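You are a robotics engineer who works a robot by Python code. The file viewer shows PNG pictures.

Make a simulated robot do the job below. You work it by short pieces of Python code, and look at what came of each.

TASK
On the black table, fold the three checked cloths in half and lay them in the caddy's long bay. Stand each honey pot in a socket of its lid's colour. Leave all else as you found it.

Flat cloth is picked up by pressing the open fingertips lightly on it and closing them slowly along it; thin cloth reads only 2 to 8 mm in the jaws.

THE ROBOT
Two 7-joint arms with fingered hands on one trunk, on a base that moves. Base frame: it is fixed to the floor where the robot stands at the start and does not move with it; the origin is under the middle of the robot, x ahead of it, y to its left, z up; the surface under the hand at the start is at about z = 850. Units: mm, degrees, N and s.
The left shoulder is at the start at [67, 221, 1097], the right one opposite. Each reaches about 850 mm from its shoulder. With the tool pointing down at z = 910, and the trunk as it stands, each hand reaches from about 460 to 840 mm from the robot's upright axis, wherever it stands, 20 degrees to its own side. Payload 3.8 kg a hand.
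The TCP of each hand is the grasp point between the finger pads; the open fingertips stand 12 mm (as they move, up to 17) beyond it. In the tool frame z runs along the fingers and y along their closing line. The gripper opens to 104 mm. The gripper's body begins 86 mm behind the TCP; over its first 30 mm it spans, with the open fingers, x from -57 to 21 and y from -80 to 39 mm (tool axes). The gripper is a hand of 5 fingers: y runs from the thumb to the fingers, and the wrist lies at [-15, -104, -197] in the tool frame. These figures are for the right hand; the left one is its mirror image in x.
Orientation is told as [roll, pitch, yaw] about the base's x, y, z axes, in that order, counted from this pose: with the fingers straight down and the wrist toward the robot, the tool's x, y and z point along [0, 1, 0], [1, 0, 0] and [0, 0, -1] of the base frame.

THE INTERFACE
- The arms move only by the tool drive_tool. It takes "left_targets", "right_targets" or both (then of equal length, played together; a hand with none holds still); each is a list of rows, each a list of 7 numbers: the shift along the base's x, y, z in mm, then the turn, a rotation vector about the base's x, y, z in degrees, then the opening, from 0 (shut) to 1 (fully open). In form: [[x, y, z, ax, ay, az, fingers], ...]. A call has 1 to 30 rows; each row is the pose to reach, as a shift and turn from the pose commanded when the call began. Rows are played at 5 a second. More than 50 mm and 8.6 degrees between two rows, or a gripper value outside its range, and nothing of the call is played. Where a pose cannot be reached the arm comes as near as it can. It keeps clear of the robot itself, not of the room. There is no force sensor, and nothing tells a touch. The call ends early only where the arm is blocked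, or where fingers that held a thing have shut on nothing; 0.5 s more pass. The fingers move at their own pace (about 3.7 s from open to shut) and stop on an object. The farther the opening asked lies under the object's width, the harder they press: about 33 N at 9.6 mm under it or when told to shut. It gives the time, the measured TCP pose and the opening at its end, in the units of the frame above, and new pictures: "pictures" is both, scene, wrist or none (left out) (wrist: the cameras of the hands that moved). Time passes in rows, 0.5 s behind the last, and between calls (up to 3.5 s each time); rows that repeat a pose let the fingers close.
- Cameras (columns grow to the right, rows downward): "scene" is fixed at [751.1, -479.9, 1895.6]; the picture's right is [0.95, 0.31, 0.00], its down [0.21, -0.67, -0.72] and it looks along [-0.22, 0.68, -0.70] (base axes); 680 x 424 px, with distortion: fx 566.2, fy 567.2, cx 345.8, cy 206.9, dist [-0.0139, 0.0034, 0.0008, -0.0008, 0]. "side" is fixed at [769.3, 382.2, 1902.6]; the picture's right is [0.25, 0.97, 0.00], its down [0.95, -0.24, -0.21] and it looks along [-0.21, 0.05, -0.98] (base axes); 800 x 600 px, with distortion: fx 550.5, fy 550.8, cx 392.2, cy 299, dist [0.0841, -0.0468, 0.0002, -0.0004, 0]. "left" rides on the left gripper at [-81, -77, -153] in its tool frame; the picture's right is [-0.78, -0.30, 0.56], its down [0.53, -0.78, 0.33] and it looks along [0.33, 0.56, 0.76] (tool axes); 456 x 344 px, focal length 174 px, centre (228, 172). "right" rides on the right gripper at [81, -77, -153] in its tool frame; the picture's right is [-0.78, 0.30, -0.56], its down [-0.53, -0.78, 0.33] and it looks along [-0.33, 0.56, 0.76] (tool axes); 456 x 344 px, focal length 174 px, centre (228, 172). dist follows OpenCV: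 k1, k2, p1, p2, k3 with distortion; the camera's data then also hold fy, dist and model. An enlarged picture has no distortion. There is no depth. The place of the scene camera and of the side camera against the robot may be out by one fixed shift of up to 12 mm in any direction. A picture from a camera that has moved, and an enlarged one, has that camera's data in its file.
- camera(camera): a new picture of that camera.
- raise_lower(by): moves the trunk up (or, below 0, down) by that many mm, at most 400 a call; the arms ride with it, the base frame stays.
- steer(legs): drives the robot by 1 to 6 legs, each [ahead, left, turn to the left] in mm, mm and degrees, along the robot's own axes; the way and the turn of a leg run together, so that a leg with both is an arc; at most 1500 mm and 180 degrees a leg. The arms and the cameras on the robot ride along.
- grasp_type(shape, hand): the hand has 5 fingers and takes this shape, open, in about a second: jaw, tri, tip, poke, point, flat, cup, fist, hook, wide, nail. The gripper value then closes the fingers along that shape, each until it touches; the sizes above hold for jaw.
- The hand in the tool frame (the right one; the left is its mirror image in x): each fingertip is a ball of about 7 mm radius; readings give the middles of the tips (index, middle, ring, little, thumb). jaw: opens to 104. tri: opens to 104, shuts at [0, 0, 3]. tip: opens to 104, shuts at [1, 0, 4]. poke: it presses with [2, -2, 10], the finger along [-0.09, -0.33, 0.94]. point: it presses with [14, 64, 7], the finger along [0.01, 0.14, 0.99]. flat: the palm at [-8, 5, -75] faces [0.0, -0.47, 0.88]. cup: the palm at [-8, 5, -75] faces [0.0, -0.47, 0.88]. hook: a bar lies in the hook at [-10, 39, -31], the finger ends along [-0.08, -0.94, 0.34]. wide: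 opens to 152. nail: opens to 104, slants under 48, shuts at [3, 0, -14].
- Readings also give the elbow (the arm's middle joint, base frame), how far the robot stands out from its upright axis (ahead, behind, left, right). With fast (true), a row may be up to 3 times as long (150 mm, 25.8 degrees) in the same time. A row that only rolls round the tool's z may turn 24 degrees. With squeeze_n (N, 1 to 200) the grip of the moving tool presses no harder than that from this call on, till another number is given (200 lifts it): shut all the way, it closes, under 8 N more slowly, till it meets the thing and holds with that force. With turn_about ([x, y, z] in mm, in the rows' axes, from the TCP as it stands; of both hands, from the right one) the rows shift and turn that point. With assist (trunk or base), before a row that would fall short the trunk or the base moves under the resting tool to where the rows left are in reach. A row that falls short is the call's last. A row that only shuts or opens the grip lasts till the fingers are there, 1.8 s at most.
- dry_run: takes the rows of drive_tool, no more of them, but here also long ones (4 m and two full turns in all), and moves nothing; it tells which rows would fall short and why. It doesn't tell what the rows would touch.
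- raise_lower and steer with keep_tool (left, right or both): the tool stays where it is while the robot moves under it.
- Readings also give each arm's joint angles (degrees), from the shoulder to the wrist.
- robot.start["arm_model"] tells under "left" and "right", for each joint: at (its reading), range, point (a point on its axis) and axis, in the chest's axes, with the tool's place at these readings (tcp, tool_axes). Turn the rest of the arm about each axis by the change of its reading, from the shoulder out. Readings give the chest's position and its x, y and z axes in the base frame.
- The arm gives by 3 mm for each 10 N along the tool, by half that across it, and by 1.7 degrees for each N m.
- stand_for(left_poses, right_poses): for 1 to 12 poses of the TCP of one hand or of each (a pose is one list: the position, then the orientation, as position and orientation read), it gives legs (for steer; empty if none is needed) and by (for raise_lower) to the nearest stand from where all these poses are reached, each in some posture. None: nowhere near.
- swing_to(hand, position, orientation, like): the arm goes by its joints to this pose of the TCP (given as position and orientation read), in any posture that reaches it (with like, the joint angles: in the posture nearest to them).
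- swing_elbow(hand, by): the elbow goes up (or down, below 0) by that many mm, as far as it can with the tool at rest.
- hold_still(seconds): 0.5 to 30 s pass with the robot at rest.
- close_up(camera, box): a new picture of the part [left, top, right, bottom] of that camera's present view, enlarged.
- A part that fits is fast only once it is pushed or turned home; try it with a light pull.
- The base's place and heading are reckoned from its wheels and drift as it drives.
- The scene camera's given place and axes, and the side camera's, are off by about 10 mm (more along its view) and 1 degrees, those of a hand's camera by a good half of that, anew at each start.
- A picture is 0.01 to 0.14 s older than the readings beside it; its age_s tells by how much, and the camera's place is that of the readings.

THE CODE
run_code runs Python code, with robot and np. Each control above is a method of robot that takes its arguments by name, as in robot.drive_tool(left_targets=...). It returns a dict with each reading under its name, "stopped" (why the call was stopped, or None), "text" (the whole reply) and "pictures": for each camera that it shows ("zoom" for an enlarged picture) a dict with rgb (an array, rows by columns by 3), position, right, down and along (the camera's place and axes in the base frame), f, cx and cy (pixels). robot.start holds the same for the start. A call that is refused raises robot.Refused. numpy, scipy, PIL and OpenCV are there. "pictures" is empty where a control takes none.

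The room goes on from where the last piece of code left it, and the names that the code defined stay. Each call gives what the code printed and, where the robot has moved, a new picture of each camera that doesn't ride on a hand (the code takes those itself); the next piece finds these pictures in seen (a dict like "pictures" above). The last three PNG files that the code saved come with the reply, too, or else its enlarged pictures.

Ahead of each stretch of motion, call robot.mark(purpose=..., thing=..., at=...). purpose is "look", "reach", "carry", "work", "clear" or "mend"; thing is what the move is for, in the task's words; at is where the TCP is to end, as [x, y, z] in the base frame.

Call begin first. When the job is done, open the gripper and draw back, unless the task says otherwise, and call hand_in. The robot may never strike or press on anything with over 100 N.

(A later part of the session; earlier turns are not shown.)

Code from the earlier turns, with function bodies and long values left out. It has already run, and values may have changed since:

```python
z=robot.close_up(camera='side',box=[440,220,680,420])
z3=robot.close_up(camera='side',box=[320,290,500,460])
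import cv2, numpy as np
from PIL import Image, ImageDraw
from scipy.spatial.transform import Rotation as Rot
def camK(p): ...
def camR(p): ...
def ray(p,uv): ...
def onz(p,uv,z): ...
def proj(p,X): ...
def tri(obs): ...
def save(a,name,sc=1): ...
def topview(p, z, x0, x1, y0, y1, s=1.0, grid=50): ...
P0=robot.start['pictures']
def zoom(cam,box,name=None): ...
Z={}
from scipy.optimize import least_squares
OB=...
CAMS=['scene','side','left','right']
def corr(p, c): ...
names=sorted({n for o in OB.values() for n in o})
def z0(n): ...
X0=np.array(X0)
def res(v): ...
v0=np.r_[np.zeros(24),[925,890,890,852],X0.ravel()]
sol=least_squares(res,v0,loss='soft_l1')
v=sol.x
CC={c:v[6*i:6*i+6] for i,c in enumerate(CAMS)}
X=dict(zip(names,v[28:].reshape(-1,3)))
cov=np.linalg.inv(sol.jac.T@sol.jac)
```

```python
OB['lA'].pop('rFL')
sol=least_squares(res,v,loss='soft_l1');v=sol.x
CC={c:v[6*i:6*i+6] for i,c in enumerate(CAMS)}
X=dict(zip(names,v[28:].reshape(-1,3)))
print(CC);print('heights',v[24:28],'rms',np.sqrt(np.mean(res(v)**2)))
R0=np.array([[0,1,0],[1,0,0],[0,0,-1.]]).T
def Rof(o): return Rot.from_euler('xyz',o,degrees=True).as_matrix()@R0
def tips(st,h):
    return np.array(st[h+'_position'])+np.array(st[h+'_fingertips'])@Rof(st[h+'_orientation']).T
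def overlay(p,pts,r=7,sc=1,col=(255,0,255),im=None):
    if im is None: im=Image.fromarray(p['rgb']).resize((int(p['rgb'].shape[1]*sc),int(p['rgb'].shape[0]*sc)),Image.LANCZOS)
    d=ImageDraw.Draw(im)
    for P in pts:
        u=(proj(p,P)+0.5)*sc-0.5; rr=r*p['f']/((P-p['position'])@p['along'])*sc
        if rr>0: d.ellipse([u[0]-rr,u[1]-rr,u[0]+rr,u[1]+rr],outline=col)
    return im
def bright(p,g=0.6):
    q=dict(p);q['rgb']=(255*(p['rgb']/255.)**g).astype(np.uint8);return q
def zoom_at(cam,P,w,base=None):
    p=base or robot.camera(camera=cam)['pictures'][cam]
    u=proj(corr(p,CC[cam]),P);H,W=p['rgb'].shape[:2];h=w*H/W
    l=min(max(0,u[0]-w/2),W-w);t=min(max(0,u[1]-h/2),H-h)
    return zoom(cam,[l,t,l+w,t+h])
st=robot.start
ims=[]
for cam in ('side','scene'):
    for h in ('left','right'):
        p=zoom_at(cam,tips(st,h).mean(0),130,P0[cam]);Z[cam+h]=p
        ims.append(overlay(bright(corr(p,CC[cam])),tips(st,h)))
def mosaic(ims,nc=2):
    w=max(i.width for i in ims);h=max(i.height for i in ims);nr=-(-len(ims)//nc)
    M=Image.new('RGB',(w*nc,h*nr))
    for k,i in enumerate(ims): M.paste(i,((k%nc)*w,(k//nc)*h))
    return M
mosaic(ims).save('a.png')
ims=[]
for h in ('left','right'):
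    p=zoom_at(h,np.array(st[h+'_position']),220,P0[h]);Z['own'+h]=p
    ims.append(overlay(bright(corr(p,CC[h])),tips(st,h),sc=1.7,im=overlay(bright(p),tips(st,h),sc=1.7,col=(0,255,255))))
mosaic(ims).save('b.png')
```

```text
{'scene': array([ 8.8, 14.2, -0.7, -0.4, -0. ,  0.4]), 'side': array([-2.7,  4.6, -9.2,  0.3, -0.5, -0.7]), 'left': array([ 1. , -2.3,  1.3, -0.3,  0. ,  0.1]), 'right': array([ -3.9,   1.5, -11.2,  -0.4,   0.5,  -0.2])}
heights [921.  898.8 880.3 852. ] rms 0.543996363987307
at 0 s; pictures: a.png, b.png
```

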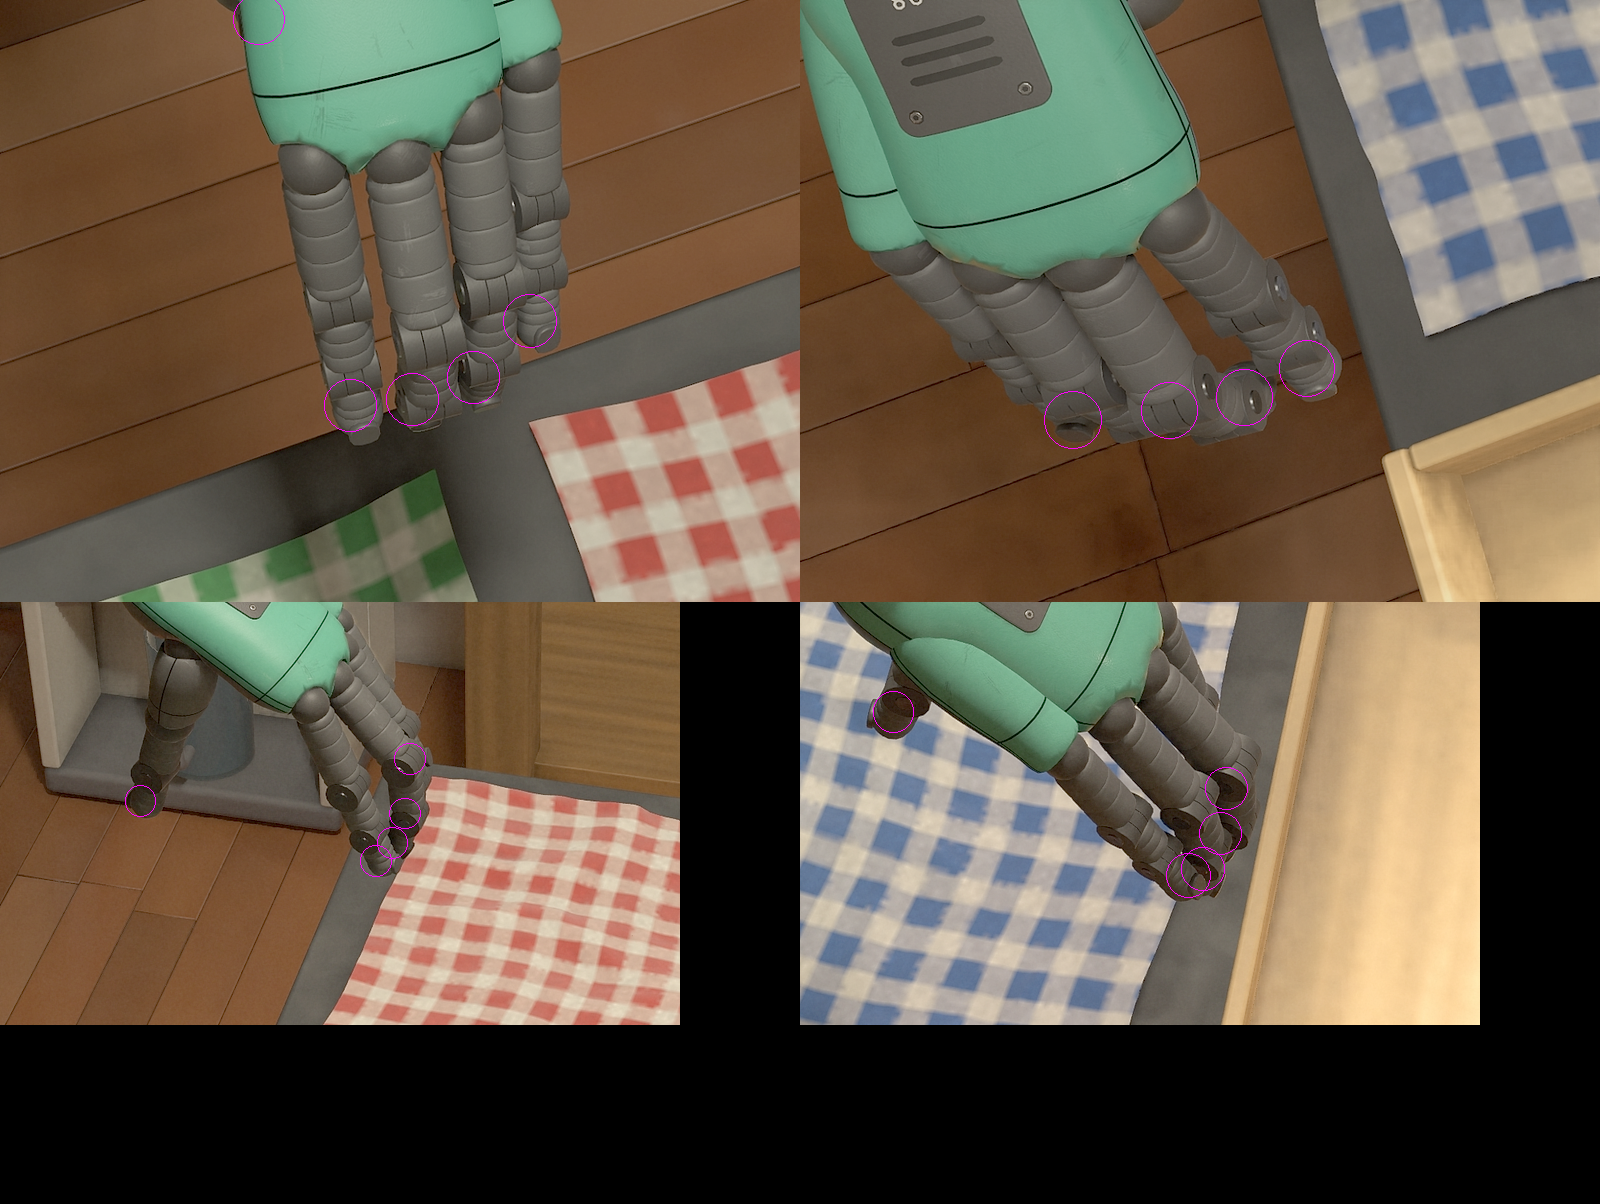

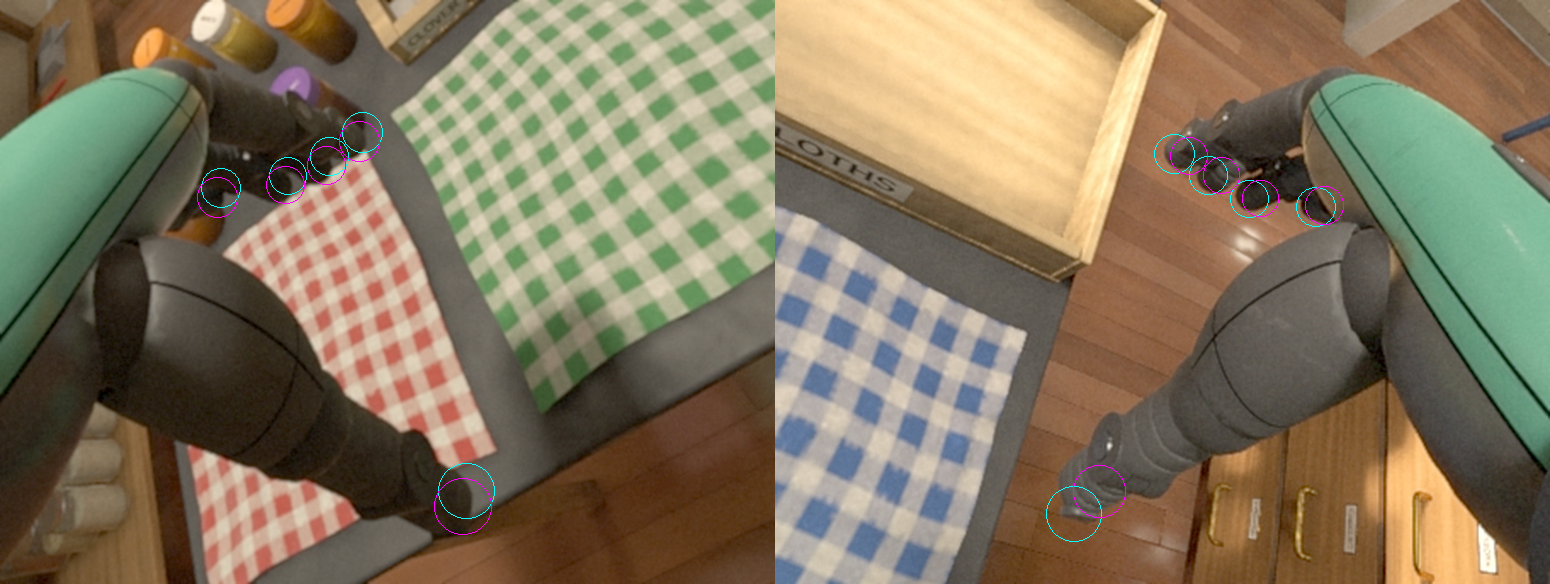

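```python
TH=5.45
def Rz(a): return Rot.from_euler('z',a,degrees=True).as_matrix()
RT=Rz(TH)
def T2B(p): return np.array(p,float)@RT.T
def B2T(p): return np.array(p,float)@RT
for n in names: print(n,X[n],B2T(X[n]))
def ori(R): return Rot.from_matrix(R@R0.T).as_euler('xyz',degrees=True)
def Rhand(h,yaw,tilt=0,lean=0):
    # tilt>0: fingers point ahead; lean>0: wrist leans outward
    s=1 if h=='right' else -1
    return Rz(yaw)@Rot.from_euler('y',-tilt,degrees=True).as_matrix()@Rot.from_euler('x',s*lean,degrees=True).as_matrix()@R0
print(Rhand('right',0,20,12))
def pose(p,R): return [float(a) for a in np.r_[p,ori(R)]]
def pair(u,w,z,tilt,S=170,lean=12):
    return pose(T2B([u,w+S/2,z]),Rhand('left',TH,tilt,lean)),pose(T2B([u,w-S/2,z]),Rhand('right',TH,tilt,lean))
for nm,ps in dict(blue=[pair(485,100,865,0),pair(485,100,1030,0),pair(825,117,1010,15),pair(740,117,880,20)],
                  green=[pair(485,385,865,0),pair(485,385,1030,0),pair(825,117,1010,15),pair(740,117,880,20)],
                  red=[pair(485,670,865,0),pair(485,670,1030,0),pair(825,117,1010,15),pair(740,117,880,20)]).items():
    r=robot.stand_for(left_poses=[p[0] for p in ps],right_poses=[p[1] for p in ps]);print(nm,r['text'])
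```

```text
bFL [588.7 277.8 851.5] [612.4 220.6 851.5]
bFR [608.9  29.8 851.9] [608.9 -28.1 851.9]
bNL [337.4 260.5 852.3] [360.6 227.2 852.3]
bNR [357.5  12.7 852. ] [357.1 -21.3 852. ]
cFL [829.1 340.7 898.5] [857.7 260.4 898.5]
cFR [857.  49. 899.] [857.7 -32.6 899. ]
cNL [618.2 319.9 898.6] [645.8 259.7 898.6]
cNR [646.3  27.6 899. ] [646. -34. 899.]
gFL [561.  561.4 852.3] [611.8 505.6 852.3]
gFR [581.  313.4 851.9] [608.1 256.8 851.9]
gNL [310.  544.4 851.7] [360.3 512.5 851.7]
gNR [330.4 296.  851.8] [357.  263.3 851.8]
o1 [585.8 781.  920.9] [657.3 721.8 920.9]
o2 [770.8 757.6 921. ] [839.2 681.  921. ]
o3 [671.1 585.  921.1] [723.7 518.6 921.1]
p1 [582.1 606.6 921. ] [637.1 548.6 921. ]
p2 [598.6 681.3 921. ] [660.6 621.4 921. ]
p3 [766.9 835.8 920.9] [842.8 759.1 920.9]
rFL [532.5 845.3 852.5] [610.3 790.9 852.5]
rFR [553.1 596.6 851.8] [607.3 541.3 851.8]
rNL [281.8 829.1 852.1] [359.2 798.6 852.1]
rNR [301.9 579.8 852.5] [355.6 548.5 852.5]
sFL [808.7 554.6 880.4] [857.7 475.3 880.4]
sNL [596.5 533.2 880.2] [644.4 474.1 880.2]
tNL [253.1 844.4 846.6] [332.1 816.6 846.6]
w1 [676.2 781.4 921. ] [747.3 713.6 921. ]
w2 [733.1 671.5 921. ] [793.6 598.9 921. ]
w3 [766.  597.6 921. ] [819.3 522.2 921. ]
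[[-0.1  0.9  0.3]
 [ 1.   0.   0.2]
 [ 0.2  0.3 -0.9]]
blue legs: [[150.0, 375.0, 0.0]]
by: 100.0
green legs: [[75.0, 150.0, 0.0]]
by: 0.0
red legs: [[150.0, 375.0, 0.0]]
by: 100.0
at 0 s; pictures: scene, side
```

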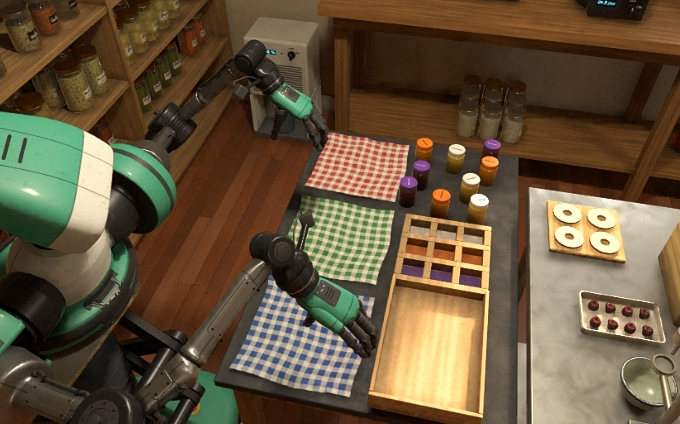

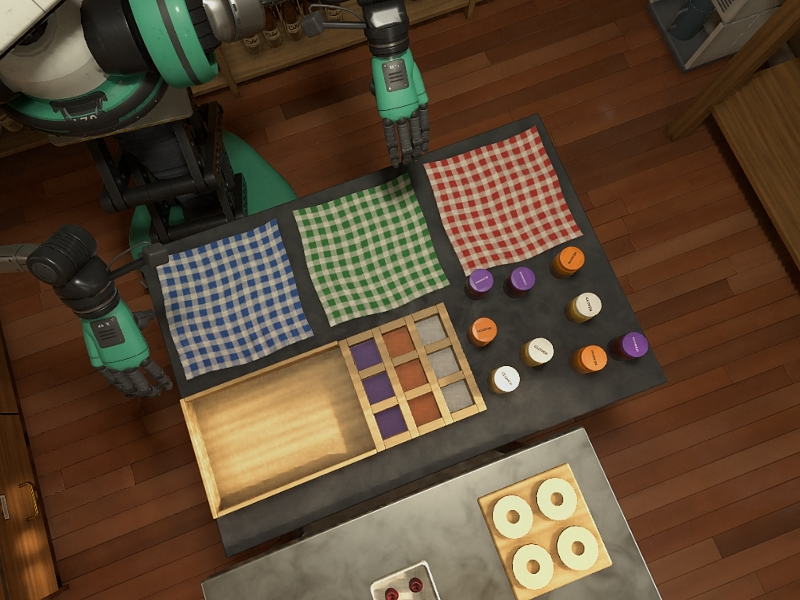

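```python
AM=robot.start['arm_model']
def rodr(a,t):
    K=np.array([[0,-a[2],a[1]],[a[2],0,-a[0]],[-a[1],a[0],0]]);return np.eye(3)+np.sin(t)*K+(1-np.cos(t))*K@K
for h in AM:
    AM[h]['A']=np.array(AM[h]['axis']);AM[h]['A']/=np.linalg.norm(AM[h]['A'],axis=1)[:,None];AM[h]['P']=np.array(AM[h]['point'])
def fk(h,q,full=False):
    m=AM[h];R=np.eye(3);t=np.zeros(3);pts=[];axs=[]
    for i in range(7):
        pts.append(R@m['P'][i]+t);axs.append(R@m['A'][i])
        Ri=rodr(m['A'][i],np.radians(q[i]-m['at'][i]))
        t=R@(m['P'][i]-Ri@m['P'][i])+t;R=R@Ri
    p=R@np.array(m['tcp'])+t;Rt=R@np.array(m['tool_axes']).T
    return (p,Rt,np.array(pts),np.array(axs)) if full else (p,Rt)
def chest(st): return np.array(st['chest position']),np.array(st['chest axes']).T
def ik(h,p,R,ch,q0,it=60,null=0.15):
    c,C=ch;p=C.T@(np.array(p)-c);R=C.T@R
    lo,hi=np.array(AM[h]['range']).T;q=np.array(q0,float)
    for k in range(it):
        pp,RR,pts,axs=fk(h,q,True)
        e=np.r_[p-pp,200*Rot.from_matrix(R@RR.T).as_rotvec()]
        J=np.vstack([np.cross(axs,pp-pts).T,200*axs.T])
        Ji=J.T@np.linalg.inv(J@J.T+100*np.eye(6))
        n=np.linalg.norm(e);dq=Ji@(e*min(1,80/max(n,1e-6)))
        x=(q-(lo+hi)/2)/((hi-lo)/2)
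        if k<it-8: dq+=(np.eye(7)-Ji@J)@(-null*x**5)
        q=np.clip(q+np.degrees(dq),lo,hi)
    pp,RR,pts,axs=fk(h,q,True)
    err=np.linalg.norm(np.r_[p-pp,200*Rot.from_matrix(R@RR.T).as_rotvec()])
    return q,err,np.min(np.minimum(q-lo,hi-q)),C@pts[3]+c
c0,C0=chest(robot.start);c0=c0-np.array([0.2,1.8,0])
def chest_at(x,y,hd,dz=0): return Rz(hd)@c0+np.array([x,y,dz]),Rz(hd)@C0
Q0={h:robot.start[h+'_joint angles'] for h in('left','right')}
def test(ps,u,w,hd,dz=0,verbose=True):
    b=T2B([u,w,0]);ch=chest_at(b[0],b[1],hd,dz);out=[]
    for i,h in enumerate(('left','right')):
        q=Q0[h]
        for p in ps:
            q,e,m,el=ik(h,p[i][:3],Rof(p[i][3:]),ch,q)
            out.append((e,m))
            if verbose: print(h,np.array(p[i][:3]),q,round(e,1),round(m),el)
    return out
ps=[pair(485,100,865,0),pair(485,100,1030,0),pair(825,113,1010,15),pair(750,113,880,20)]
for a in [(0,0,0),(30,110,TH),(60,110,TH)]:
    print(a);test(ps,*a)
```

```text
(0, 0, 0)
left [465.2 230.2 865. ] [-20.6 105.   20.3 134.2  56.3 -46.5  78.5] 0.0 10 [ 135.3  498.8 1154.6]
left [ 465.2  230.2 1030. ] [  1.3 107.7  29.1 129.5  90.4 -61.9  61.4] 0.0 14 [ 110.   493.2 1193.4]
left [ 802.5  275.5 1010. ] [-60.6 147.   62.8  46.4 107.1 -35.3  21.8] 15.2 0 [ 317.4  356.3 1163.8]
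left [727.8 268.3 880. ] [-54.6 136.5  40.   82.1  41.3 -16.6  96. ] 0.0 10 [ 281.3  406.5 1167.7]
right [481.4  61.  865. ] [ 104.6   26.5 -100.1  114.4 -129.1   68.6  -83.2] 0.0 30 [ 340.8 -326.9 1106.9]
right [ 481.4   61.  1030. ] [ 122.7   26.6  -90.1  110.4 -104.    75.5  -93.3] 0.0 34 [ 322.1 -327.3 1196.5]
right [ 818.6  106.2 1010. ] [ 101.1  -23.   -94.     2.   -76.    45.1 -172. ] 141.0 0 [ 323.8  -81.6 1093.4]
right [744.   99.1 880. ] [ 137.2  -23.  -104.4    2.  -102.3   90.  -172. ] 452.7 0 [ 279.8  -82.3 1241.6]
(30, 110, 5.45)
left [465.2 230.2 865. ] [-44.3 135.2  47.4 133.6  51.8 -51.7 107.8] 0.0 10 [ 241.1  544.9 1205.8]
left [ 465.2  230.2 1030. ] [-25.  131.   59.2 129.   88.7 -59.7  84.1] 0.0 15 [ 182.3  553.  1257.4]
left [ 802.5  275.5 1010. ] [-61.6 147.   69.2  57.2  84.2 -38.5  49. ] 145.5 0 [ 302.5  496.2 1162.9]
left [727.8 268.3 880. ] [-65.3 147.   58.4  83.9  39.  -32.8  96.2] 24.5 0 [ 305.8  498.6 1141.2]
right [481.4  61.  865. ] [  90.1   59.6  -87.   134.5 -133.6   70.8  -94.8] 0.0 9 [ 298.8 -322.7 1064.3]
right [ 481.4   61.  1030. ] [ 116.3   57.4  -81.2  129.9 -103.    80.6 -101.3] 0.0 14 [ 302.6 -315.7 1148.1]
right [ 818.6  106.2 1010. ] [ 110.2   17.6  -94.3   49.1 -104.8   44.8 -137.3] 0.0 35 [ 395.5 -136.1 1138.5]
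right [744.   99.1 880. ] [  98.7   34.3  -98.3   83.3 -143.5   41.3 -100.1] 0.0 21 [ 376.2 -218.4 1080.3]
(60, 110, 5.45)
left [465.2 230.2 865. ] [-43.  133.7  46.7 139.5  49.5 -54.7 111.5] 0.0 5 [ 264.   553.1 1206.7]
left [ 465.2  230.2 1030. ] [-21.5 129.   58.9 134.6  89.6 -61.   87.2] 0.0 9 [ 197.4  561.6 1259.5]
left [ 802.5  275.5 1010. ] [-60.5 147.   70.8  66.   77.9 -40.7  55.1] 87.4 0 [ 331.   498.7 1168.5]
left [727.8 268.3 880. ] [-60.4 147.   53.4  92.4  34.5 -35.  104.5] 2.7 0 [ 330.9  502.2 1160.4]
right [481.4  61.  865. ] [  88.9   61.8  -86.9  140.5 -135.5   73.2  -91.8] 0.0 4 [ 319.3 -327.5 1063. ]
right [ 481.4   61.  1030. ] [ 117.1   59.5  -79.8  135.5 -101.5   82.4  -98. ] 0.0 8 [ 323.7 -320.5 1148.6]
right [ 818.6  106.2 1010. ] [ 111.7   24.7  -95.4   63.2 -110.4   46.9 -128. ] 0.0 44 [ 418.2 -169.  1143.5]
right [744.   99.1 880. ] [  97.4   38.6  -96.6   92.  -147.2   45.6  -97.2] 0.0 17 [ 396.5 -235.2 1076. ]
at 0 s; pictures: none, as the robot has not moved
```

```python
import itertools
qr=np.array(Q0['right']);pr,Rr=fk('right',qr);M=np.diag([1,-1,1.])
best=[]
for sg in itertools.product([1,-1],repeat=4):
    q=qr.copy();q[[2,4,5,6]]*=sg
    p,R=fk('left',q);best.append((round(np.linalg.norm(p-M@pr),1),sg))
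print(sorted(best)[:3])
SG=np.ones(7);SG[[2,4,5,6]]=sorted(best)[0][1]
Q0['left']=qr*SG
for a in [(0,110,TH),(30,110,TH),(30,110,TH,-60),(30,110,TH,60)]:
    print(a);test(ps,*a)
```

```text
[(np.float64(0.5), (1, 1, 1, 1)), (np.float64(69.3), (1, 1, 1, -1)), (np.float64(178.3), (1, -1, -1, 1))]
(0, 110, 5.45)
left [465.2 230.2 865. ] [  93.4   53.7  -89.6  127.5 -132.1   69.3  -95. ] 0.0 17 [ 208.   569.7 1069.5]
left [ 465.2  230.2 1030. ] [ 117.2   51.9  -84.1  123.1 -104.3   78.8 -102.2] 0.0 21 [ 209.   563.3 1155.1]
left [ 802.5  275.5 1010. ] [ 107.8    7.   -89.4   26.6  -97.3   43.6 -154.3] 0.0 18 [ 324.6  368.3 1129.7]
left [727.8 268.3 880. ] [  99.5   30.7  -99.7   74.  -138.2   36.4 -105.1] 0.0 26 [ 287.6  483.  1082.9]
right [481.4  61.  865. ] [  91.4   57.1  -87.5  128.4 -131.7   68.4  -97.7] 0.0 16 [ 278.8 -316.7 1066.1]
right [ 481.4   61.  1030. ] [ 115.8   55.   -82.6  124.  -104.    78.8 -104.6] 0.0 20 [ 281.9 -309.6 1148.3]
right [ 818.6  106.2 1010. ] [ 107.8    5.2  -89.4   24.9  -97.5   43.7 -154.2] 0.0 18 [ 367.   -75.5 1129.8]
right [744.   99.1 880. ] [  99.8   29.4 -100.2   73.6 -138.5   36.8 -104. ] 0.0 26 [ 355.4 -197.9 1084.1]
(30, 110, 5.45)
left [465.2 230.2 865. ] [  92.5   56.   -89.5  133.6 -133.9   71.9  -91.9] 0.0 10 [ 228.3  579.1 1068. ]
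left [ 465.2  230.2 1030. ] [ 118.    54.1  -83.   129.  -103.3   80.6  -98.7] 0.0 15 [ 229.3  573.  1155.8]
left [ 802.5  275.5 1010. ] [ 110.2   18.9  -94.2   49.8 -104.4   44.7 -138.1] 0.0 34 [ 340.   430.4 1138.1]
left [727.8 268.3 880. ] [  98.2   35.7  -97.6   83.7 -143.2   40.9 -101.3] 0.0 21 [ 303.5  506.9 1078.6]
right [481.4  61.  865. ] [  90.1   59.6  -87.   134.5 -133.6   70.8  -94.8] 0.0 9 [ 298.8 -322.7 1064.3]
right [ 481.4   61.  1030. ] [ 116.3   57.4  -81.2  129.9 -103.    80.6 -101.3] 0.0 14 [ 302.6 -315.7 1148.1]
right [ 818.6  106.2 1010. ] [ 110.2   17.6  -94.3   49.1 -104.8   44.8 -137.3] 0.0 35 [ 395.5 -136.1 1138.5]
right [744.   99.1 880. ] [  98.7   34.3  -98.3   83.3 -143.5   41.3 -100.1] 0.0 21 [ 376.2 -218.4 1080.3]
(30, 110, 5.45, -60)
left [465.2 230.2 865. ] [ 101.3   56.1  -86.3  134.1 -122.5   75.5  -94.1] 0.0 10 [ 230.   579.6 1038.4]
left [ 465.2  230.2 1030. ] [ 125.    51.5  -80.3  123.   -94.9   84.6 -102.2] 0.0 21 [ 229.6  564.1 1123.2]
left [ 802.5  275.5 1010. ] [ 114.4   15.9  -90.8   43.8 -100.5   50.1 -144.2] 0.0 28 [ 340.4  415.1 1101.1]
left [727.8 268.3 880. ] [ 105.6   36.4  -98.1   85.4 -134.2   43.8 -106.1] 0.0 30 [ 301.5  510.1 1051. ]
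right [481.4  61.  865. ] [  99.    59.7  -83.9  135.1 -122.1   74.8  -97. ] 0.0 9 [ 301.4 -322.8 1032.7]
right [ 481.4   61.  1030. ] [ 123.8   54.6  -79.   123.9  -94.6   84.8 -104.6] 0.0 20 [ 303.3 -306.5 1115.6]
right [ 818.6  106.2 1010. ] [ 114.4   14.6  -90.9   42.9 -100.8   50.1 -143.5] 0.0 28 [ 392.6 -120.8 1101.6]
right [744.   99.1 880. ] [ 105.9   35.   -98.5   84.9 -134.5   44.2 -105. ] 0.0 29 [ 374.7 -222.  1052.6]
(30, 110, 5.45, 60)
left [465.2 230.2 865. ] [  83.7   54.9  -92.1  130.6 -144.9   67.9  -90. ] 0.0 13 [ 225.6  575.2 1097.3]
left [ 465.2  230.2 1030. ] [ 109.9   55.6  -86.   132.8 -113.6   77.1  -95.6] 0.0 11 [ 229.6  578.1 1186.9]
left [ 802.5  275.5 1010. ] [ 105.8   19.9  -97.4   52.  -108.5   39.2 -133.2] 0.0 39 [ 340.8  435.5 1174.7]
left [727.8 268.3 880. ] [  89.8   33.9  -95.3   79.8 -152.1   37.8  -97.8] 0.0 12 [ 303.4  498.8 1101.7]
right [481.4  61.  865. ] [  81.1   58.4  -89.4  131.5 -144.6   66.6  -92.8] 0.0 12 [ 295.4 -319.4 1095.3]
right [ 481.4   61.  1030. ] [ 107.8   59.1  -83.8  133.8 -113.2   76.8  -98.4] 0.0 10 [ 302.  -321.1 1179.4]
right [ 818.6  106.2 1010. ] [ 105.8   18.6  -97.5   51.3 -109.    39.4 -132.3] 0.0 40 [ 397.3 -141.  1174.9]
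right [744.   99.1 880. ] [  90.5   32.5  -96.4   79.4 -152.4   38.3  -96.4] 0.0 12 [ 374.8 -210.4 1103.8]
at 0 s; pictures: none, as the robot has not moved
```

```python
a=zoom('scene',[60,250,340,424]);save(bright(a)['rgb'],'a.png',1.5)
b=zoom('side',[40,60,340,300]);save(bright(b)['rgb'],'b.png',1.2)
save(np.hstack([bright(P0['left'])['rgb'],bright(P0['right'])['rgb']]),'c.png',1.7)
```

```text
at 0 s; pictures: a.png, b.png, c.png
```

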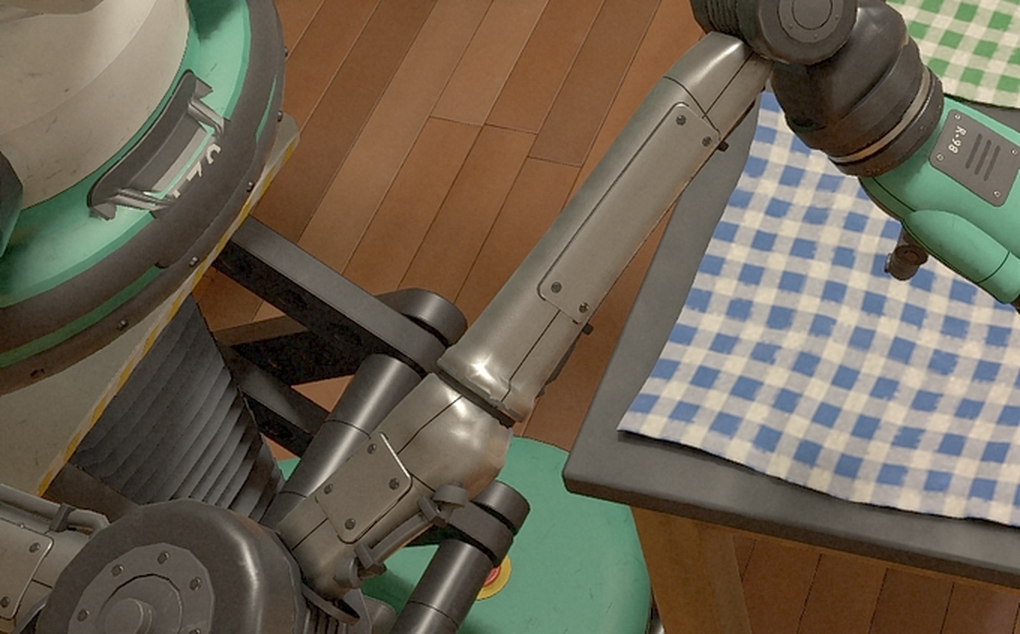

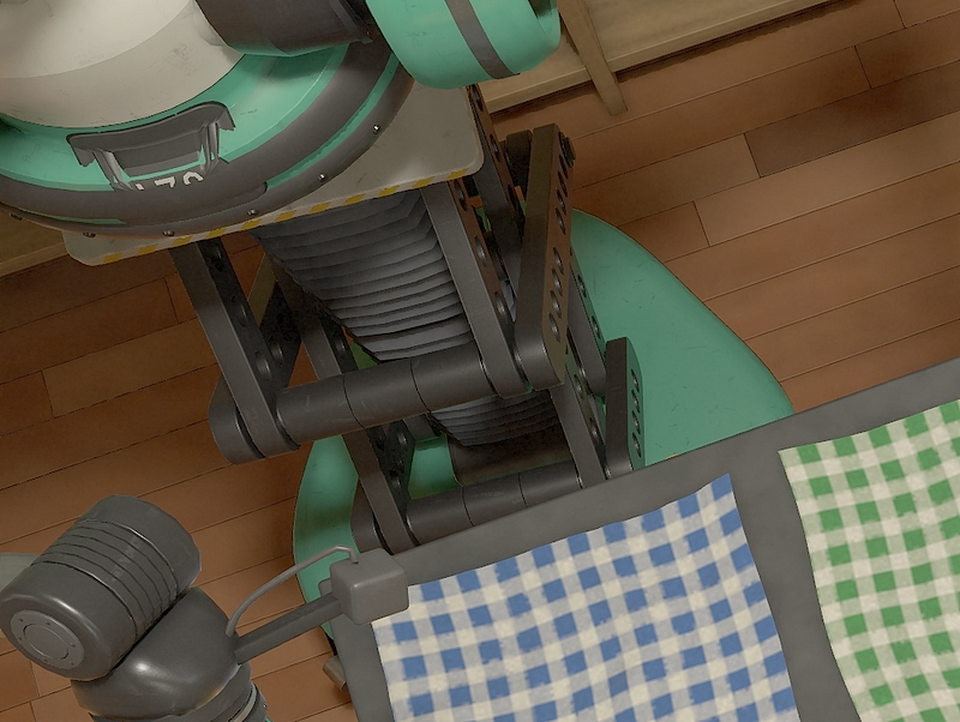

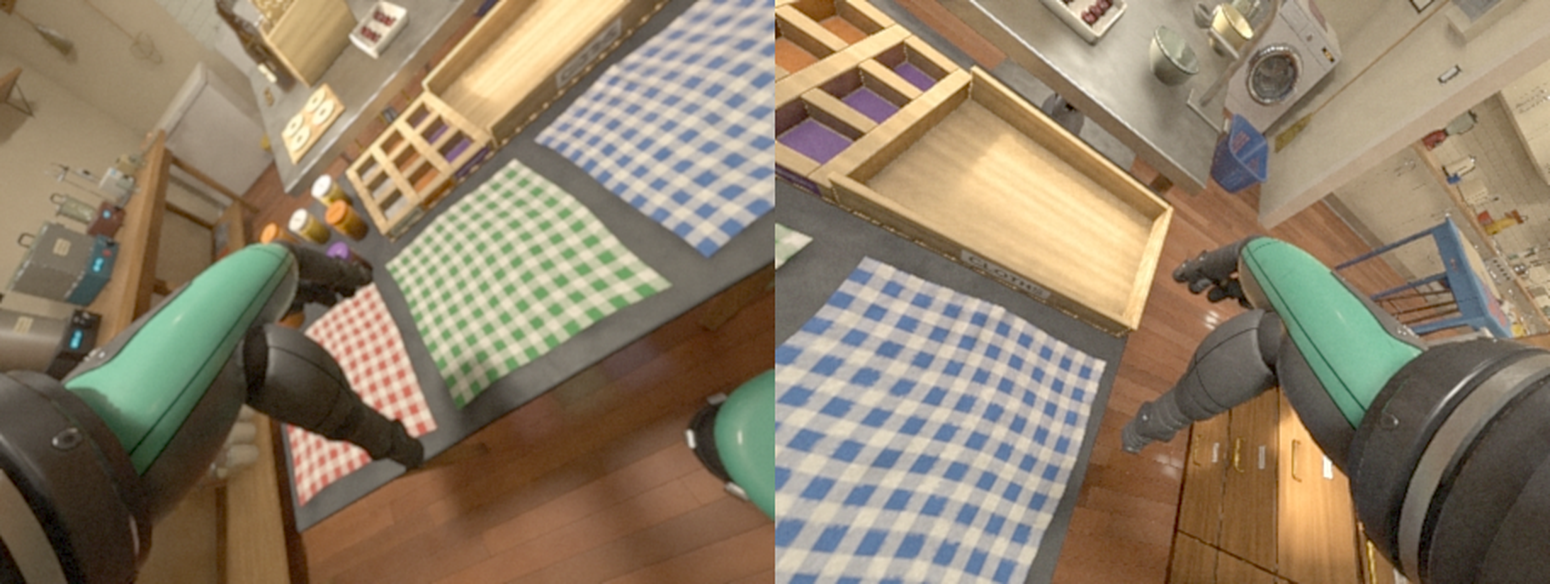

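```python
SC=corr(P0['scene'],CC['scene']);SD=corr(P0['side'],CC['side'])
print('shelf foot side',B2T(onz(SD,(235,92),0)),B2T(onz(SD,(475,10),0)))
print('shelf foot scene',B2T(onz(SC,(175,185),0)),B2T(onz(SC,(248,85),0)))
print('appliance foot',B2T(onz(SC,(255,137),0)),B2T(onz(SC,(310,142),0)),B2T(onz(SD,(683,72),0)))
print('bench leg foot',B2T(onz(SD,(675,135),0)),'bench top corner',[B2T(onz(SC,(318,15),z)) for z in (800,900,1000)])
print('platform corner',B2T(tri([(SD,(40+483*320/960,60+170*320/960)),(SC,(60+300*0.353-40,250+125*0.3))])[0]))
def summ(ps,*a):
    o=np.array(test(ps,*a,verbose=False));return round(o[:,0].max(),1),round(o[:,1].min())
bay=[pair(825,113,1010,15),pair(750,113,880,20)]
for nm,w in (('blue',100),('green',385),('red',670)):
    print(nm)
    for u in (0,20,40,60):
        print(u,[(ww,summ([pair(485,w,865,0),pair(485,w,1030,0)],u,ww,TH)) for ww in ((110,150,190,230) if nm!='red' else (350,400,450,500))])
print('bay')
for u in (0,20,40,60): print(u,[(ww,summ(bay,u,ww,TH)) for ww in (110,150,190,230)])
```

```text
shelf foot side [-527.   182.1    0. ] [-535.8 1167.1    0. ]
shelf foot scene [-570.  1318.7   -0. ] [-530.  2278.6    0. ]
appliance foot [-312.1 1784.2    0. ] [  -5.6 1808.8    0. ] [  -4.3 1799.     0. ]
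bench leg foot [ 218.  1658.5   -0. ] bench top corner [array([  99.2, 1669.7,  800. ]), array([ 155.7, 1464.7,  900. ]), array([ 212.3, 1259.6, 1000. ])]
platform corner [ 41.5 145.2 801.8]
blue
0 [(110, (np.float64(0.0), 16)), (150, (np.float64(0.0), 14)), (190, (np.float64(0.0), 14)), (230, (np.float64(0.0), 15))]
20 [(110, (np.float64(0.0), 12)), (150, (np.float64(0.0), 10)), (190, (np.float64(0.0), 10)), (230, (np.float64(0.0), 10))]
40 [(110, (np.float64(0.0), 7)), (150, (np.float64(0.0), 6)), (190, (np.float64(0.0), 6)), (230, (np.float64(0.0), 6))]
60 [(110, (np.float64(0.0), 4)), (150, (np.float64(0.0), 2)), (190, (np.float64(0.0), 2)), (230, (np.float64(0.0), 2))]
green
0 [(110, (np.float64(0.0), 20)), (150, (np.float64(0.0), 22)), (190, (np.float64(0.0), 18)), (230, (np.float64(0.0), 16))]
20 [(110, (np.float64(0.0), 19)), (150, (np.float64(0.0), 18)), (190, (np.float64(0.0), 14)), (230, (np.float64(0.0), 12))]
40 [(110, (np.float64(0.0), 19)), (150, (np.float64(0.0), 14)), (190, (np.float64(0.0), 10)), (230, (np.float64(0.0), 8))]
60 [(110, (np.float64(0.0), 15)), (150, (np.float64(0.0), 11)), (190, (np.float64(0.0), 7)), (230, (np.float64(0.0), 4))]
red
0 [(350, (np.float64(0.0), 10)), (400, (np.float64(0.0), 20)), (450, (np.float64(0.0), 20)), (500, (np.float64(0.0), 17))]
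20 [(350, (np.float64(0.0), 10)), (400, (np.float64(0.0), 20)), (450, (np.float64(0.0), 17)), (500, (np.float64(0.0), 13))]
40 [(350, (np.float64(0.0), 9)), (400, (np.float64(0.0), 18)), (450, (np.float64(0.0), 13)), (500, (np.float64(0.0), 9))]
60 [(350, (np.float64(0.0), 8)), (400, (np.float64(0.0), 15)), (450, (np.float64(0.0), 9)), (500, (np.float64(0.0), 5))]
bay
0 [(110, (np.float64(0.0), 18)), (150, (np.float64(0.3), 10)), (190, (np.float64(13.4), 12)), (230, (np.float64(30.5), 6))]
20 [(110, (np.float64(0.0), 22)), (150, (np.float64(0.0), 22)), (190, (np.float64(0.0), 22)), (230, (np.float64(0.9), 9))]
40 [(110, (np.float64(0.0), 19)), (150, (np.float64(0.0), 19)), (190, (np.float64(0.0), 19)), (230, (np.float64(0.0), 21))]
60 [(110, (np.float64(0.0), 17)), (150, (np.float64(0.0), 17)), (190, (np.float64(0.0), 17)), (230, (np.float64(0.0), 19))]
at 0 s; pictures: none, as the robot has not moved
```

```python
st=robot.start
def toolpt(st,h,p): 
    p=np.array(p,float)*([1,1,1] if h=='right' else [-1,1,1])
    return np.array(st[h+'_position'])+p@Rof(st[h+'_orientation']).T
ims=[]
for cam in ('side','scene'):
    for h in ('left','right'):
        p=zoom_at(cam,toolpt(st,h,[-15,-20,-130]),130 if cam=='side' else 112,P0[cam]);Z['pl'+cam+h]=p
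        ims.append(Image.fromarray(bright(p)['rgb']))
mosaic(ims).save('a.png')
```

```text
at 0 s; pictures: a.png
```

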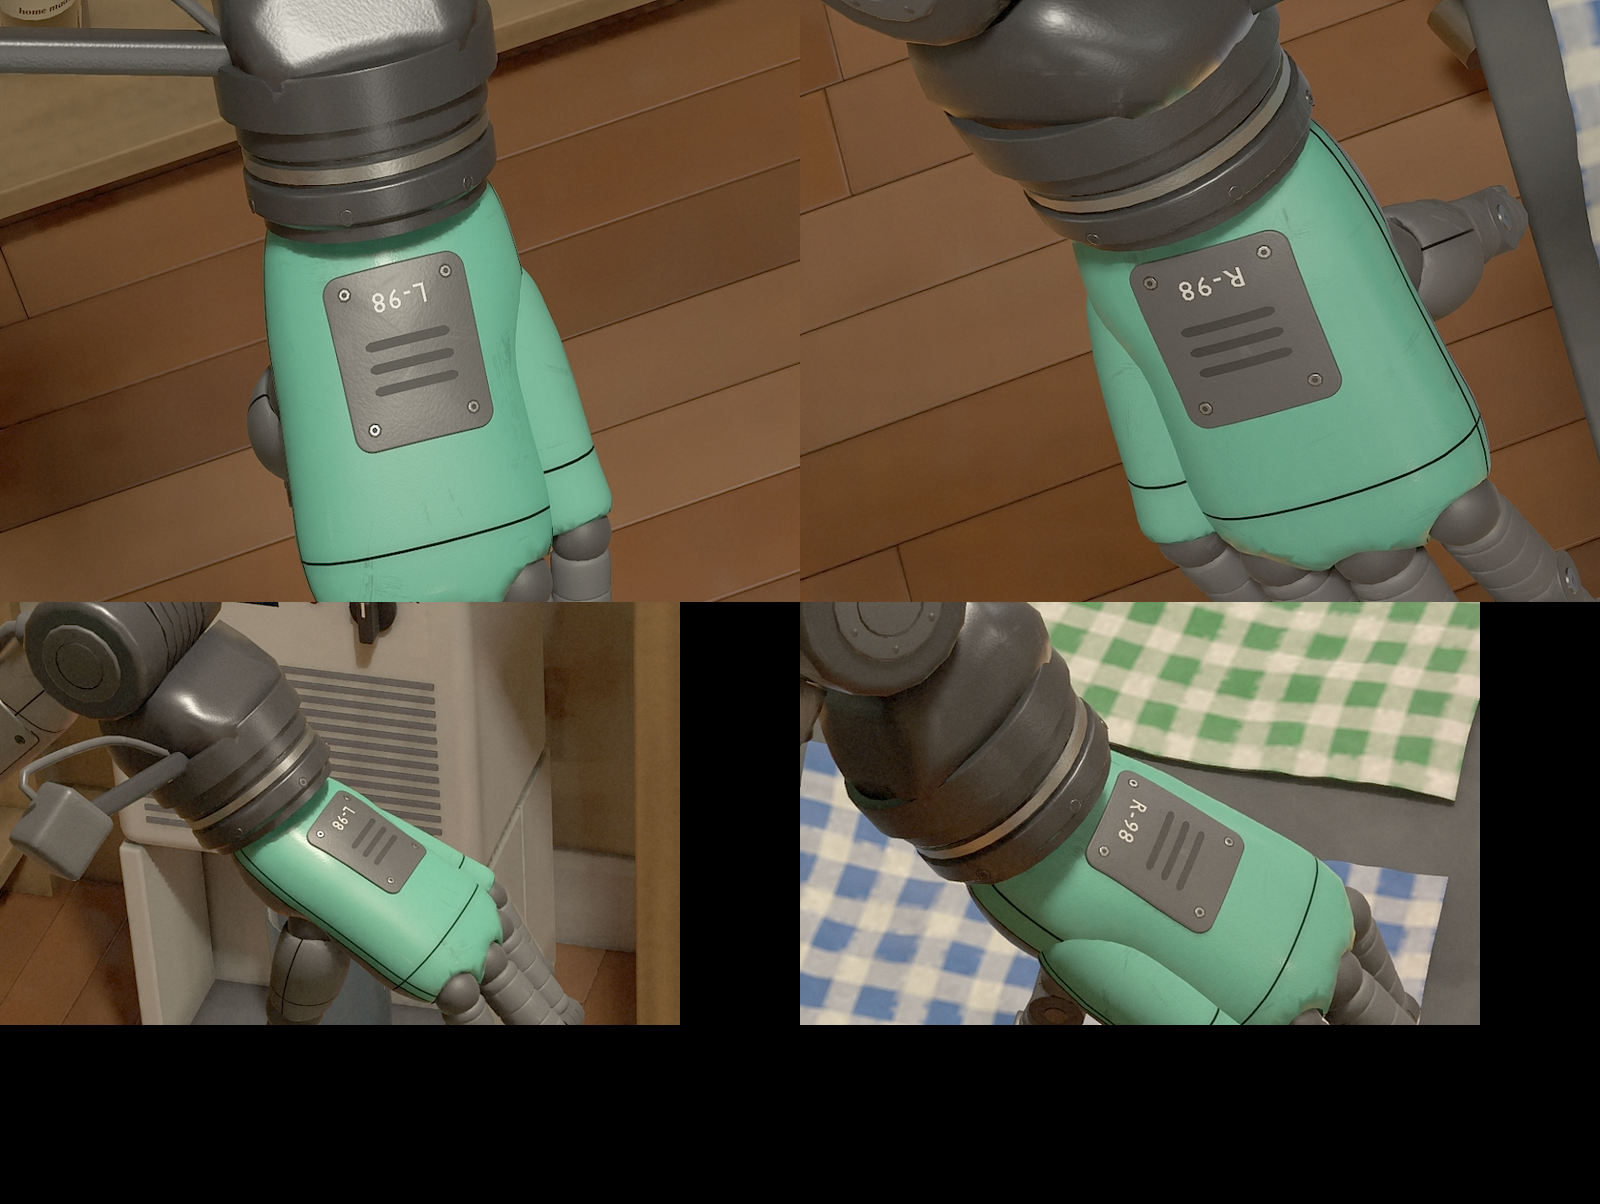

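```python
def cz(p): return corr(p,CC[p['cam']])
S_={'left':[((344,295),(320,833-602)),((445,271),(346,797-602)),((375,430),(390,880-602)),((473,406),(415,846-602))],
    'right':[((1264-800,252),(1133-800,783-602)),((1150-800,283),(1104-800,850-602)),((1315-800,379),(1229-800,842-602)),((1206-800,408),(1200-800,912-602))]}
SCR={}
for h in S_:
    L=[]
    for a,b in S_[h]:
        P,e=tri([(cz(Z['plside'+h]),a),(cz(Z['plscene'+h]),b)])
        t=(P-st[h+'_position'])@Rof(st[h+'_orientation']);L.append(t);print(h,t,e)
    SCR[h]=np.array(L)
```

```text
left [   2.2  -25.  -129.2] [0.4, 0.4]
left [  26.6  -24.5 -130.1] [0.2, 0.2]
left [   2.5    1.6 -114.3] [0.4, 0.4]
left [  26.6    1.9 -114.4] [0.6, 0.6]
right [  -1.9  -28.4 -125.2] [0.6, 0.6]
right [ -26.3  -27.8 -126.4] [0.5, 0.5]
right [  -1.9   -1.5 -110.7] [0.7, 0.7]
right [ -26.2   -1.5 -110.5] [0.6, 0.6]
at 0 s; pictures: none, as the robot has not moved
```

```python
SCRM=(SCR['right']+SCR['left']*[-1,1,1])/2      # right-hand tool frame
def plate_frame(h):
    S=SCRM*([1,1,1] if h=='right' else [-1,1,1]);c=S.mean(0)
    a=np.array([1.,0,0]);b=(S[2]+S[3]-S[0]-S[1]);b[0]=0;b/=np.linalg.norm(b)
    return c,a,b
def plate_patch(p,pos,R,h,half,s=4):
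    c,a,b=plate_frame(h);g=np.arange(-half*s,half*s+1)/s
    A,B=np.meshgrid(g,g);P=pos+(c+A[...,None]*a+B[...,None]*b)@R.T
    u=proj(p,P.reshape(-1,3)).reshape(A.shape+(2,)).astype(np.float32)
    return cv2.remap(p['rgb'],u[...,0],u[...,1],cv2.INTER_LINEAR)
def feat(im):
    im=im.astype(np.float32)+4;g=np.log(im.sum(2));c=(im[...,1]-im[...,0])/im.sum(2)
    return np.dstack([cv2.GaussianBlur(g,(0,0),1.5)-cv2.GaussianBlur(g,(0,0),6),3*cv2.GaussianBlur(c,(0,0),1.5)])
TPL={}
for h in('left','right'):
    R=Rof(st[h+'_orientation']);c,a,b=plate_frame(h)
    pos=np.array(st[h+'_position'])+R@(SCR[h].mean(0)-c)
    TPL[h]=plate_patch(cz(Z['plside'+h]),pos,R,h,23)
# world = frame of the calibrated fixed cameras; W maps told base coordinates into it
W=dict(a=0.,t=np.zeros(3))
def B2W(p): return np.array(p,float)@Rz(W['a']).T+W['t']
def W2B(p): return (np.array(p,float)-W['t'])@Rz(W['a'])
def wzoom(cam,P,w):
    base=corr(P0[cam],CC[cam]);u=proj(base,P);H,Wd=P0[cam]['rgb'].shape[:2];hh=w*H/Wd
    l=min(max(0,u[0]-w/2),Wd-w);t=min(max(0,u[1]-hh/2),H-hh)
    p=zoom(cam,[l,t,l+w,t+hh]);p['told']=p['position'].copy()
    for k in('position','right','down','along'): p[k]=base[k]
    return p
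def locate(st,h,half=50,show=None):
    R=Rz(W['a'])@Rof(st[h+'_orientation']);pos=B2W(st[h+'_position']);c,a,b=plate_frame(h)
    obs=[];sc=[]
    for cam in('side','scene'):
        p=wzoom(cam,pos+R@c,140 if cam=='side' else 115)
        im=plate_patch(p,pos,R,h,half)
        m=cv2.matchTemplate(feat(im),feat(TPL[h]),cv2.TM_CCOEFF_NORMED);_,mx,_,l=cv2.minMaxLoc(m)
        d=(np.array(l)-(half-23)*4)/4
        obs.append((p,proj(p,pos+R@(c+d[0]*a+d[1]*b))));sc.append(round(mx,2))
        if show is not None:
            I=Image.fromarray(im);ImageDraw.Draw(I).rectangle([l[0],l[1],l[0]+184,l[1]+184],outline=(255,0,255));show.append(I)
    P,e=tri(obs)
    return P-(pos+R@c),e,sc
for h in('left','right'): print(h,locate(robot.start,h))
def leg_to(st,u,w,hd):
    x,y,a=st['robot x, y, heading'];t=W2B(T2B([u,w,0]));da=hd-W['a']-a
    d=(t-np.array([x,y,t[2]]))@Rz(a+da/2)
    return [float(d[0]),float(d[1]),float(da)]
lg=leg_to(robot.start,25,170,TH);print(lg)
robot.mark(purpose='reach',thing='blue checked cloth',at=[473,145,865])
st=robot.steer(legs=[lg]);print(st['text'])
print(st['pictures']['scene']['position'])
sh=[]
for h in('left','right'): print(h,locate(st,h,show=sh))
mosaic(sh,4).save('a.png')
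```

```text
left (array([0.9, 0.4, 0. ]), [0.5, 0.5], [0.99, 0.77])
right (array([-1.6, -0.7, -4.1]), [0.7, 0.7], [0.99, 0.91])
[16.751846047687774, 169.19331527581576, 5.3500000000000005]
time: 2.2
left_position: [282.4, 695.9, 1065.8]
left_orientation: [0.1, 0.1, 5.5]
left_grip_width: 103.6
left_shape: jaw
left_fingertips: [[-6.1, 58.0, 2.7], [10.9, 59.7, 4.7], [27.6, 60.0, 0.1], [43.1, 57.2, -19.0], [-0.1, -59.0, 1.6]]
left_joint angles: [-40.3, 63.0, 96.6, 118.6, 93.0, -97.1, 1.8]
left_elbow: [-55.9, 660.0, 1033.9]
right_position: [581.8, 274.4, 1036.1]
right_orientation: [-0.3, -0.1, 5.6]
right_grip_width: 103.6
right_shape: jaw
right_fingertips: [[6.2, 57.1, 3.1], [-10.5, 59.8, 4.3], [-27.7, 58.6, 0.3], [-43.2, 57.7, -18.6], [-0.8, -59.7, 1.7]]
right_joint angles: [105.5, 11.2, -72.3, 83.5, -123.5, 95.4, -114.9]
right_elbow: [388.0, -47.1, 1127.0]
trunk travel left (down, up): [-180.0, 276.0]
robot x, y, heading: [7.6, 165.9, 5.6]
stands out: [660.0, 340.0, 560.0, 330.0]
chest position: [36.7, 171.3, 1104.6]
chest axes: [[0.9758, 0.0908, -0.1988], [-0.0926, 0.9957, 0.0003], [0.198, 0.0181, 0.98]]
[ 751.1 -479.9 1895.6]
left (array([0.3, 1.8, 1.4]), [0.5, 0.5], [0.9, 0.67])
right (array([-1.3,  2.3, -3.7]), [0.9, 0.9], [0.97, 0.73])
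at 2 s; pictures: scene, side, a.png
```

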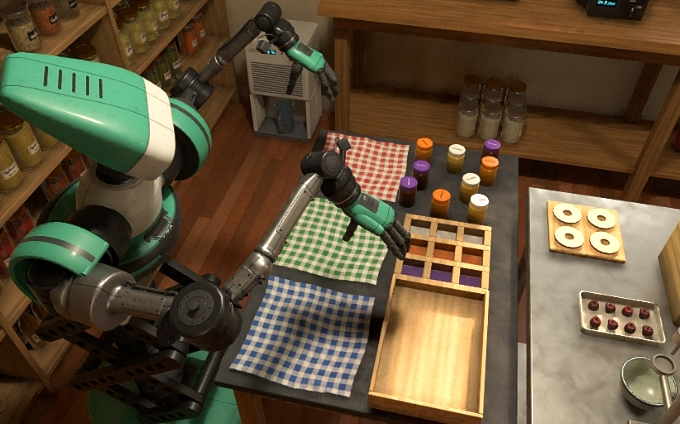

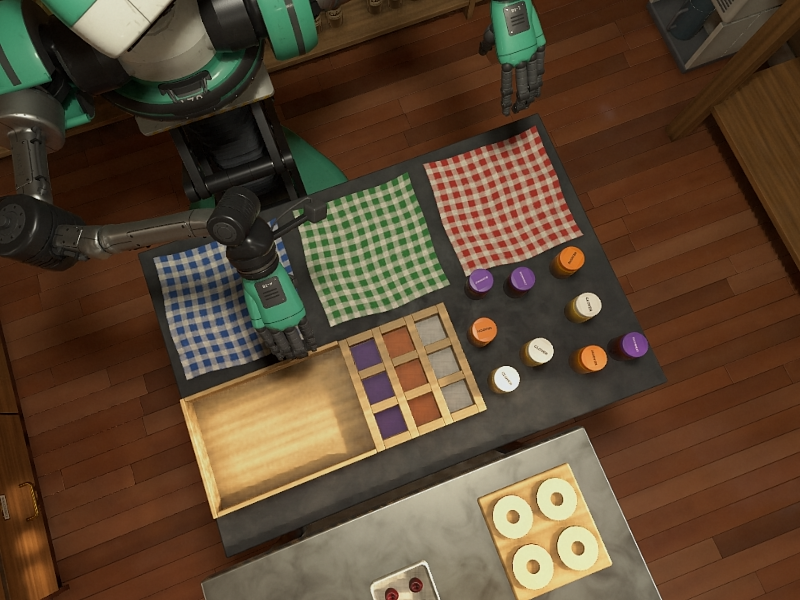

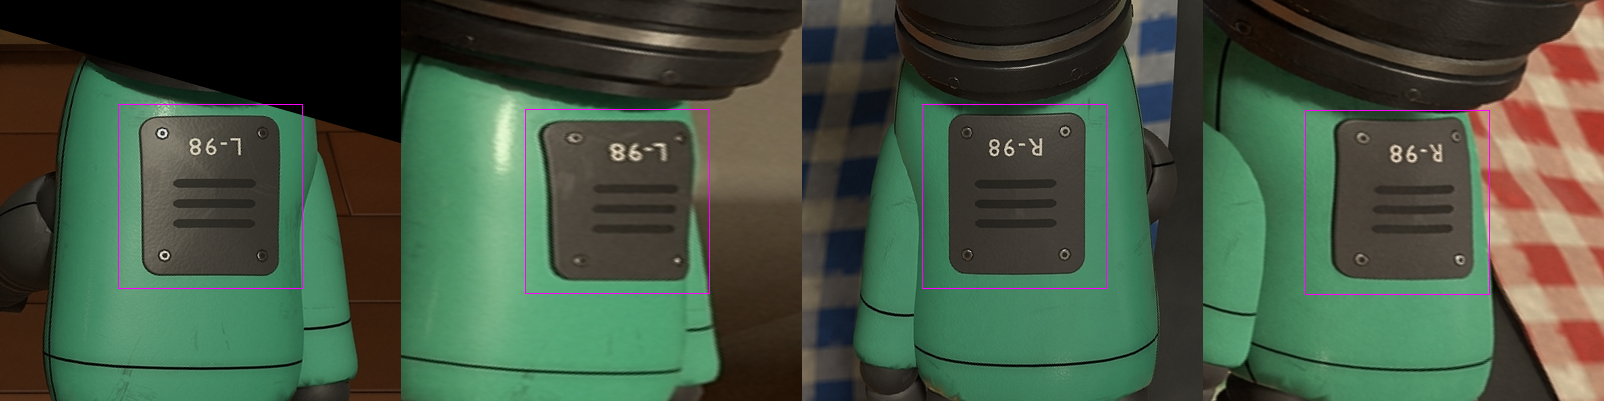

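```python
def tview(p,z,u0,u1,w0,w1,s=2.0,grid=50,marks=()):
    us=np.arange(u1,u0,-1/s);ws=np.arange(w1,w0,-1/s)
    Wm,U=np.meshgrid(ws,us)
    q=proj(p,T2B(np.c_[U.ravel(),Wm.ravel(),np.full(U.size,z)])).reshape(U.shape+(2,)).astype(np.float32)
    im=Image.fromarray(cv2.remap(p['rgb'],q[...,0],q[...,1],cv2.INTER_CUBIC))
    d=ImageDraw.Draw(im,'RGBA')
    if grid:
        for x in range(int(np.ceil(u0/grid)*grid),int(u1),grid):
            d.line([(0,(u1-x)*s),(im.width,(u1-x)*s)],fill=(0,255,255,80));d.text((2,(u1-x)*s),str(x),fill=(255,255,0,255))
        for y in range(int(np.ceil(w0/grid)*grid),int(w1),grid):
            d.line([((w1-y)*s,0),((w1-y)*s,im.height)],fill=(0,255,255,80));d.text(((w1-y)*s+2,2),str(y),fill=(255,255,0,255))
    for m in marks:
        x,y=(w1-m[1])*s,(u1-m[0])*s;d.ellipse([x-4,y-4,x+4,y+4],outline=(255,0,255,255),width=2)
    return im
PIN={}
ims=[]
for nm,k,wc in(('blue','sideA',99.5),('green','sideB',384.5),('red','sideB',670)):
    p=cz(Z[k]);a=np.array(tview(p,852,340,635,wc-140,wc+140,1,0)).astype(int)
    m=a.max(2)>85
    out=[]
    for dw in(100,85,0,-85,-100):
        col=np.where(m[:,int(140-dw)])[0];col=col[(col>12)&(col<285)]
        out.append((dw,635-col.min(),635-col.max(),635-(col.min()+col.max())/2))
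    print(nm,np.array(out).tolist())
    ims.append(tview(p,852,340,635,wc-140,wc+140,1.9,marks=[(o[3],wc+o[0]) for o in out]))
mosaic(ims,3).save('a.png')
```

```text
blue [[100.0, 612.0, 366.0, 489.0], [85.0, 612.0, 367.0, 489.5], [0.0, 617.0, 366.0, 491.5], [-85.0, 608.0, 363.0, 485.5], [-100.0, 607.0, 376.0, 491.5]]
green [[100.0, 612.0, 403.0, 507.5], [85.0, 611.0, 403.0, 507.0], [0.0, 617.0, 365.0, 491.0], [-85.0, 608.0, 363.0, 485.5], [-100.0, 607.0, 361.0, 484.0]]
red [[100.0, 610.0, 362.0, 486.0], [85.0, 610.0, 364.0, 487.0], [0.0, 616.0, 363.0, 489.5], [-85.0, 622.0, 360.0, 491.0], [-100.0, 622.0, 358.0, 490.0]]
at 2 s; pictures: a.png
```

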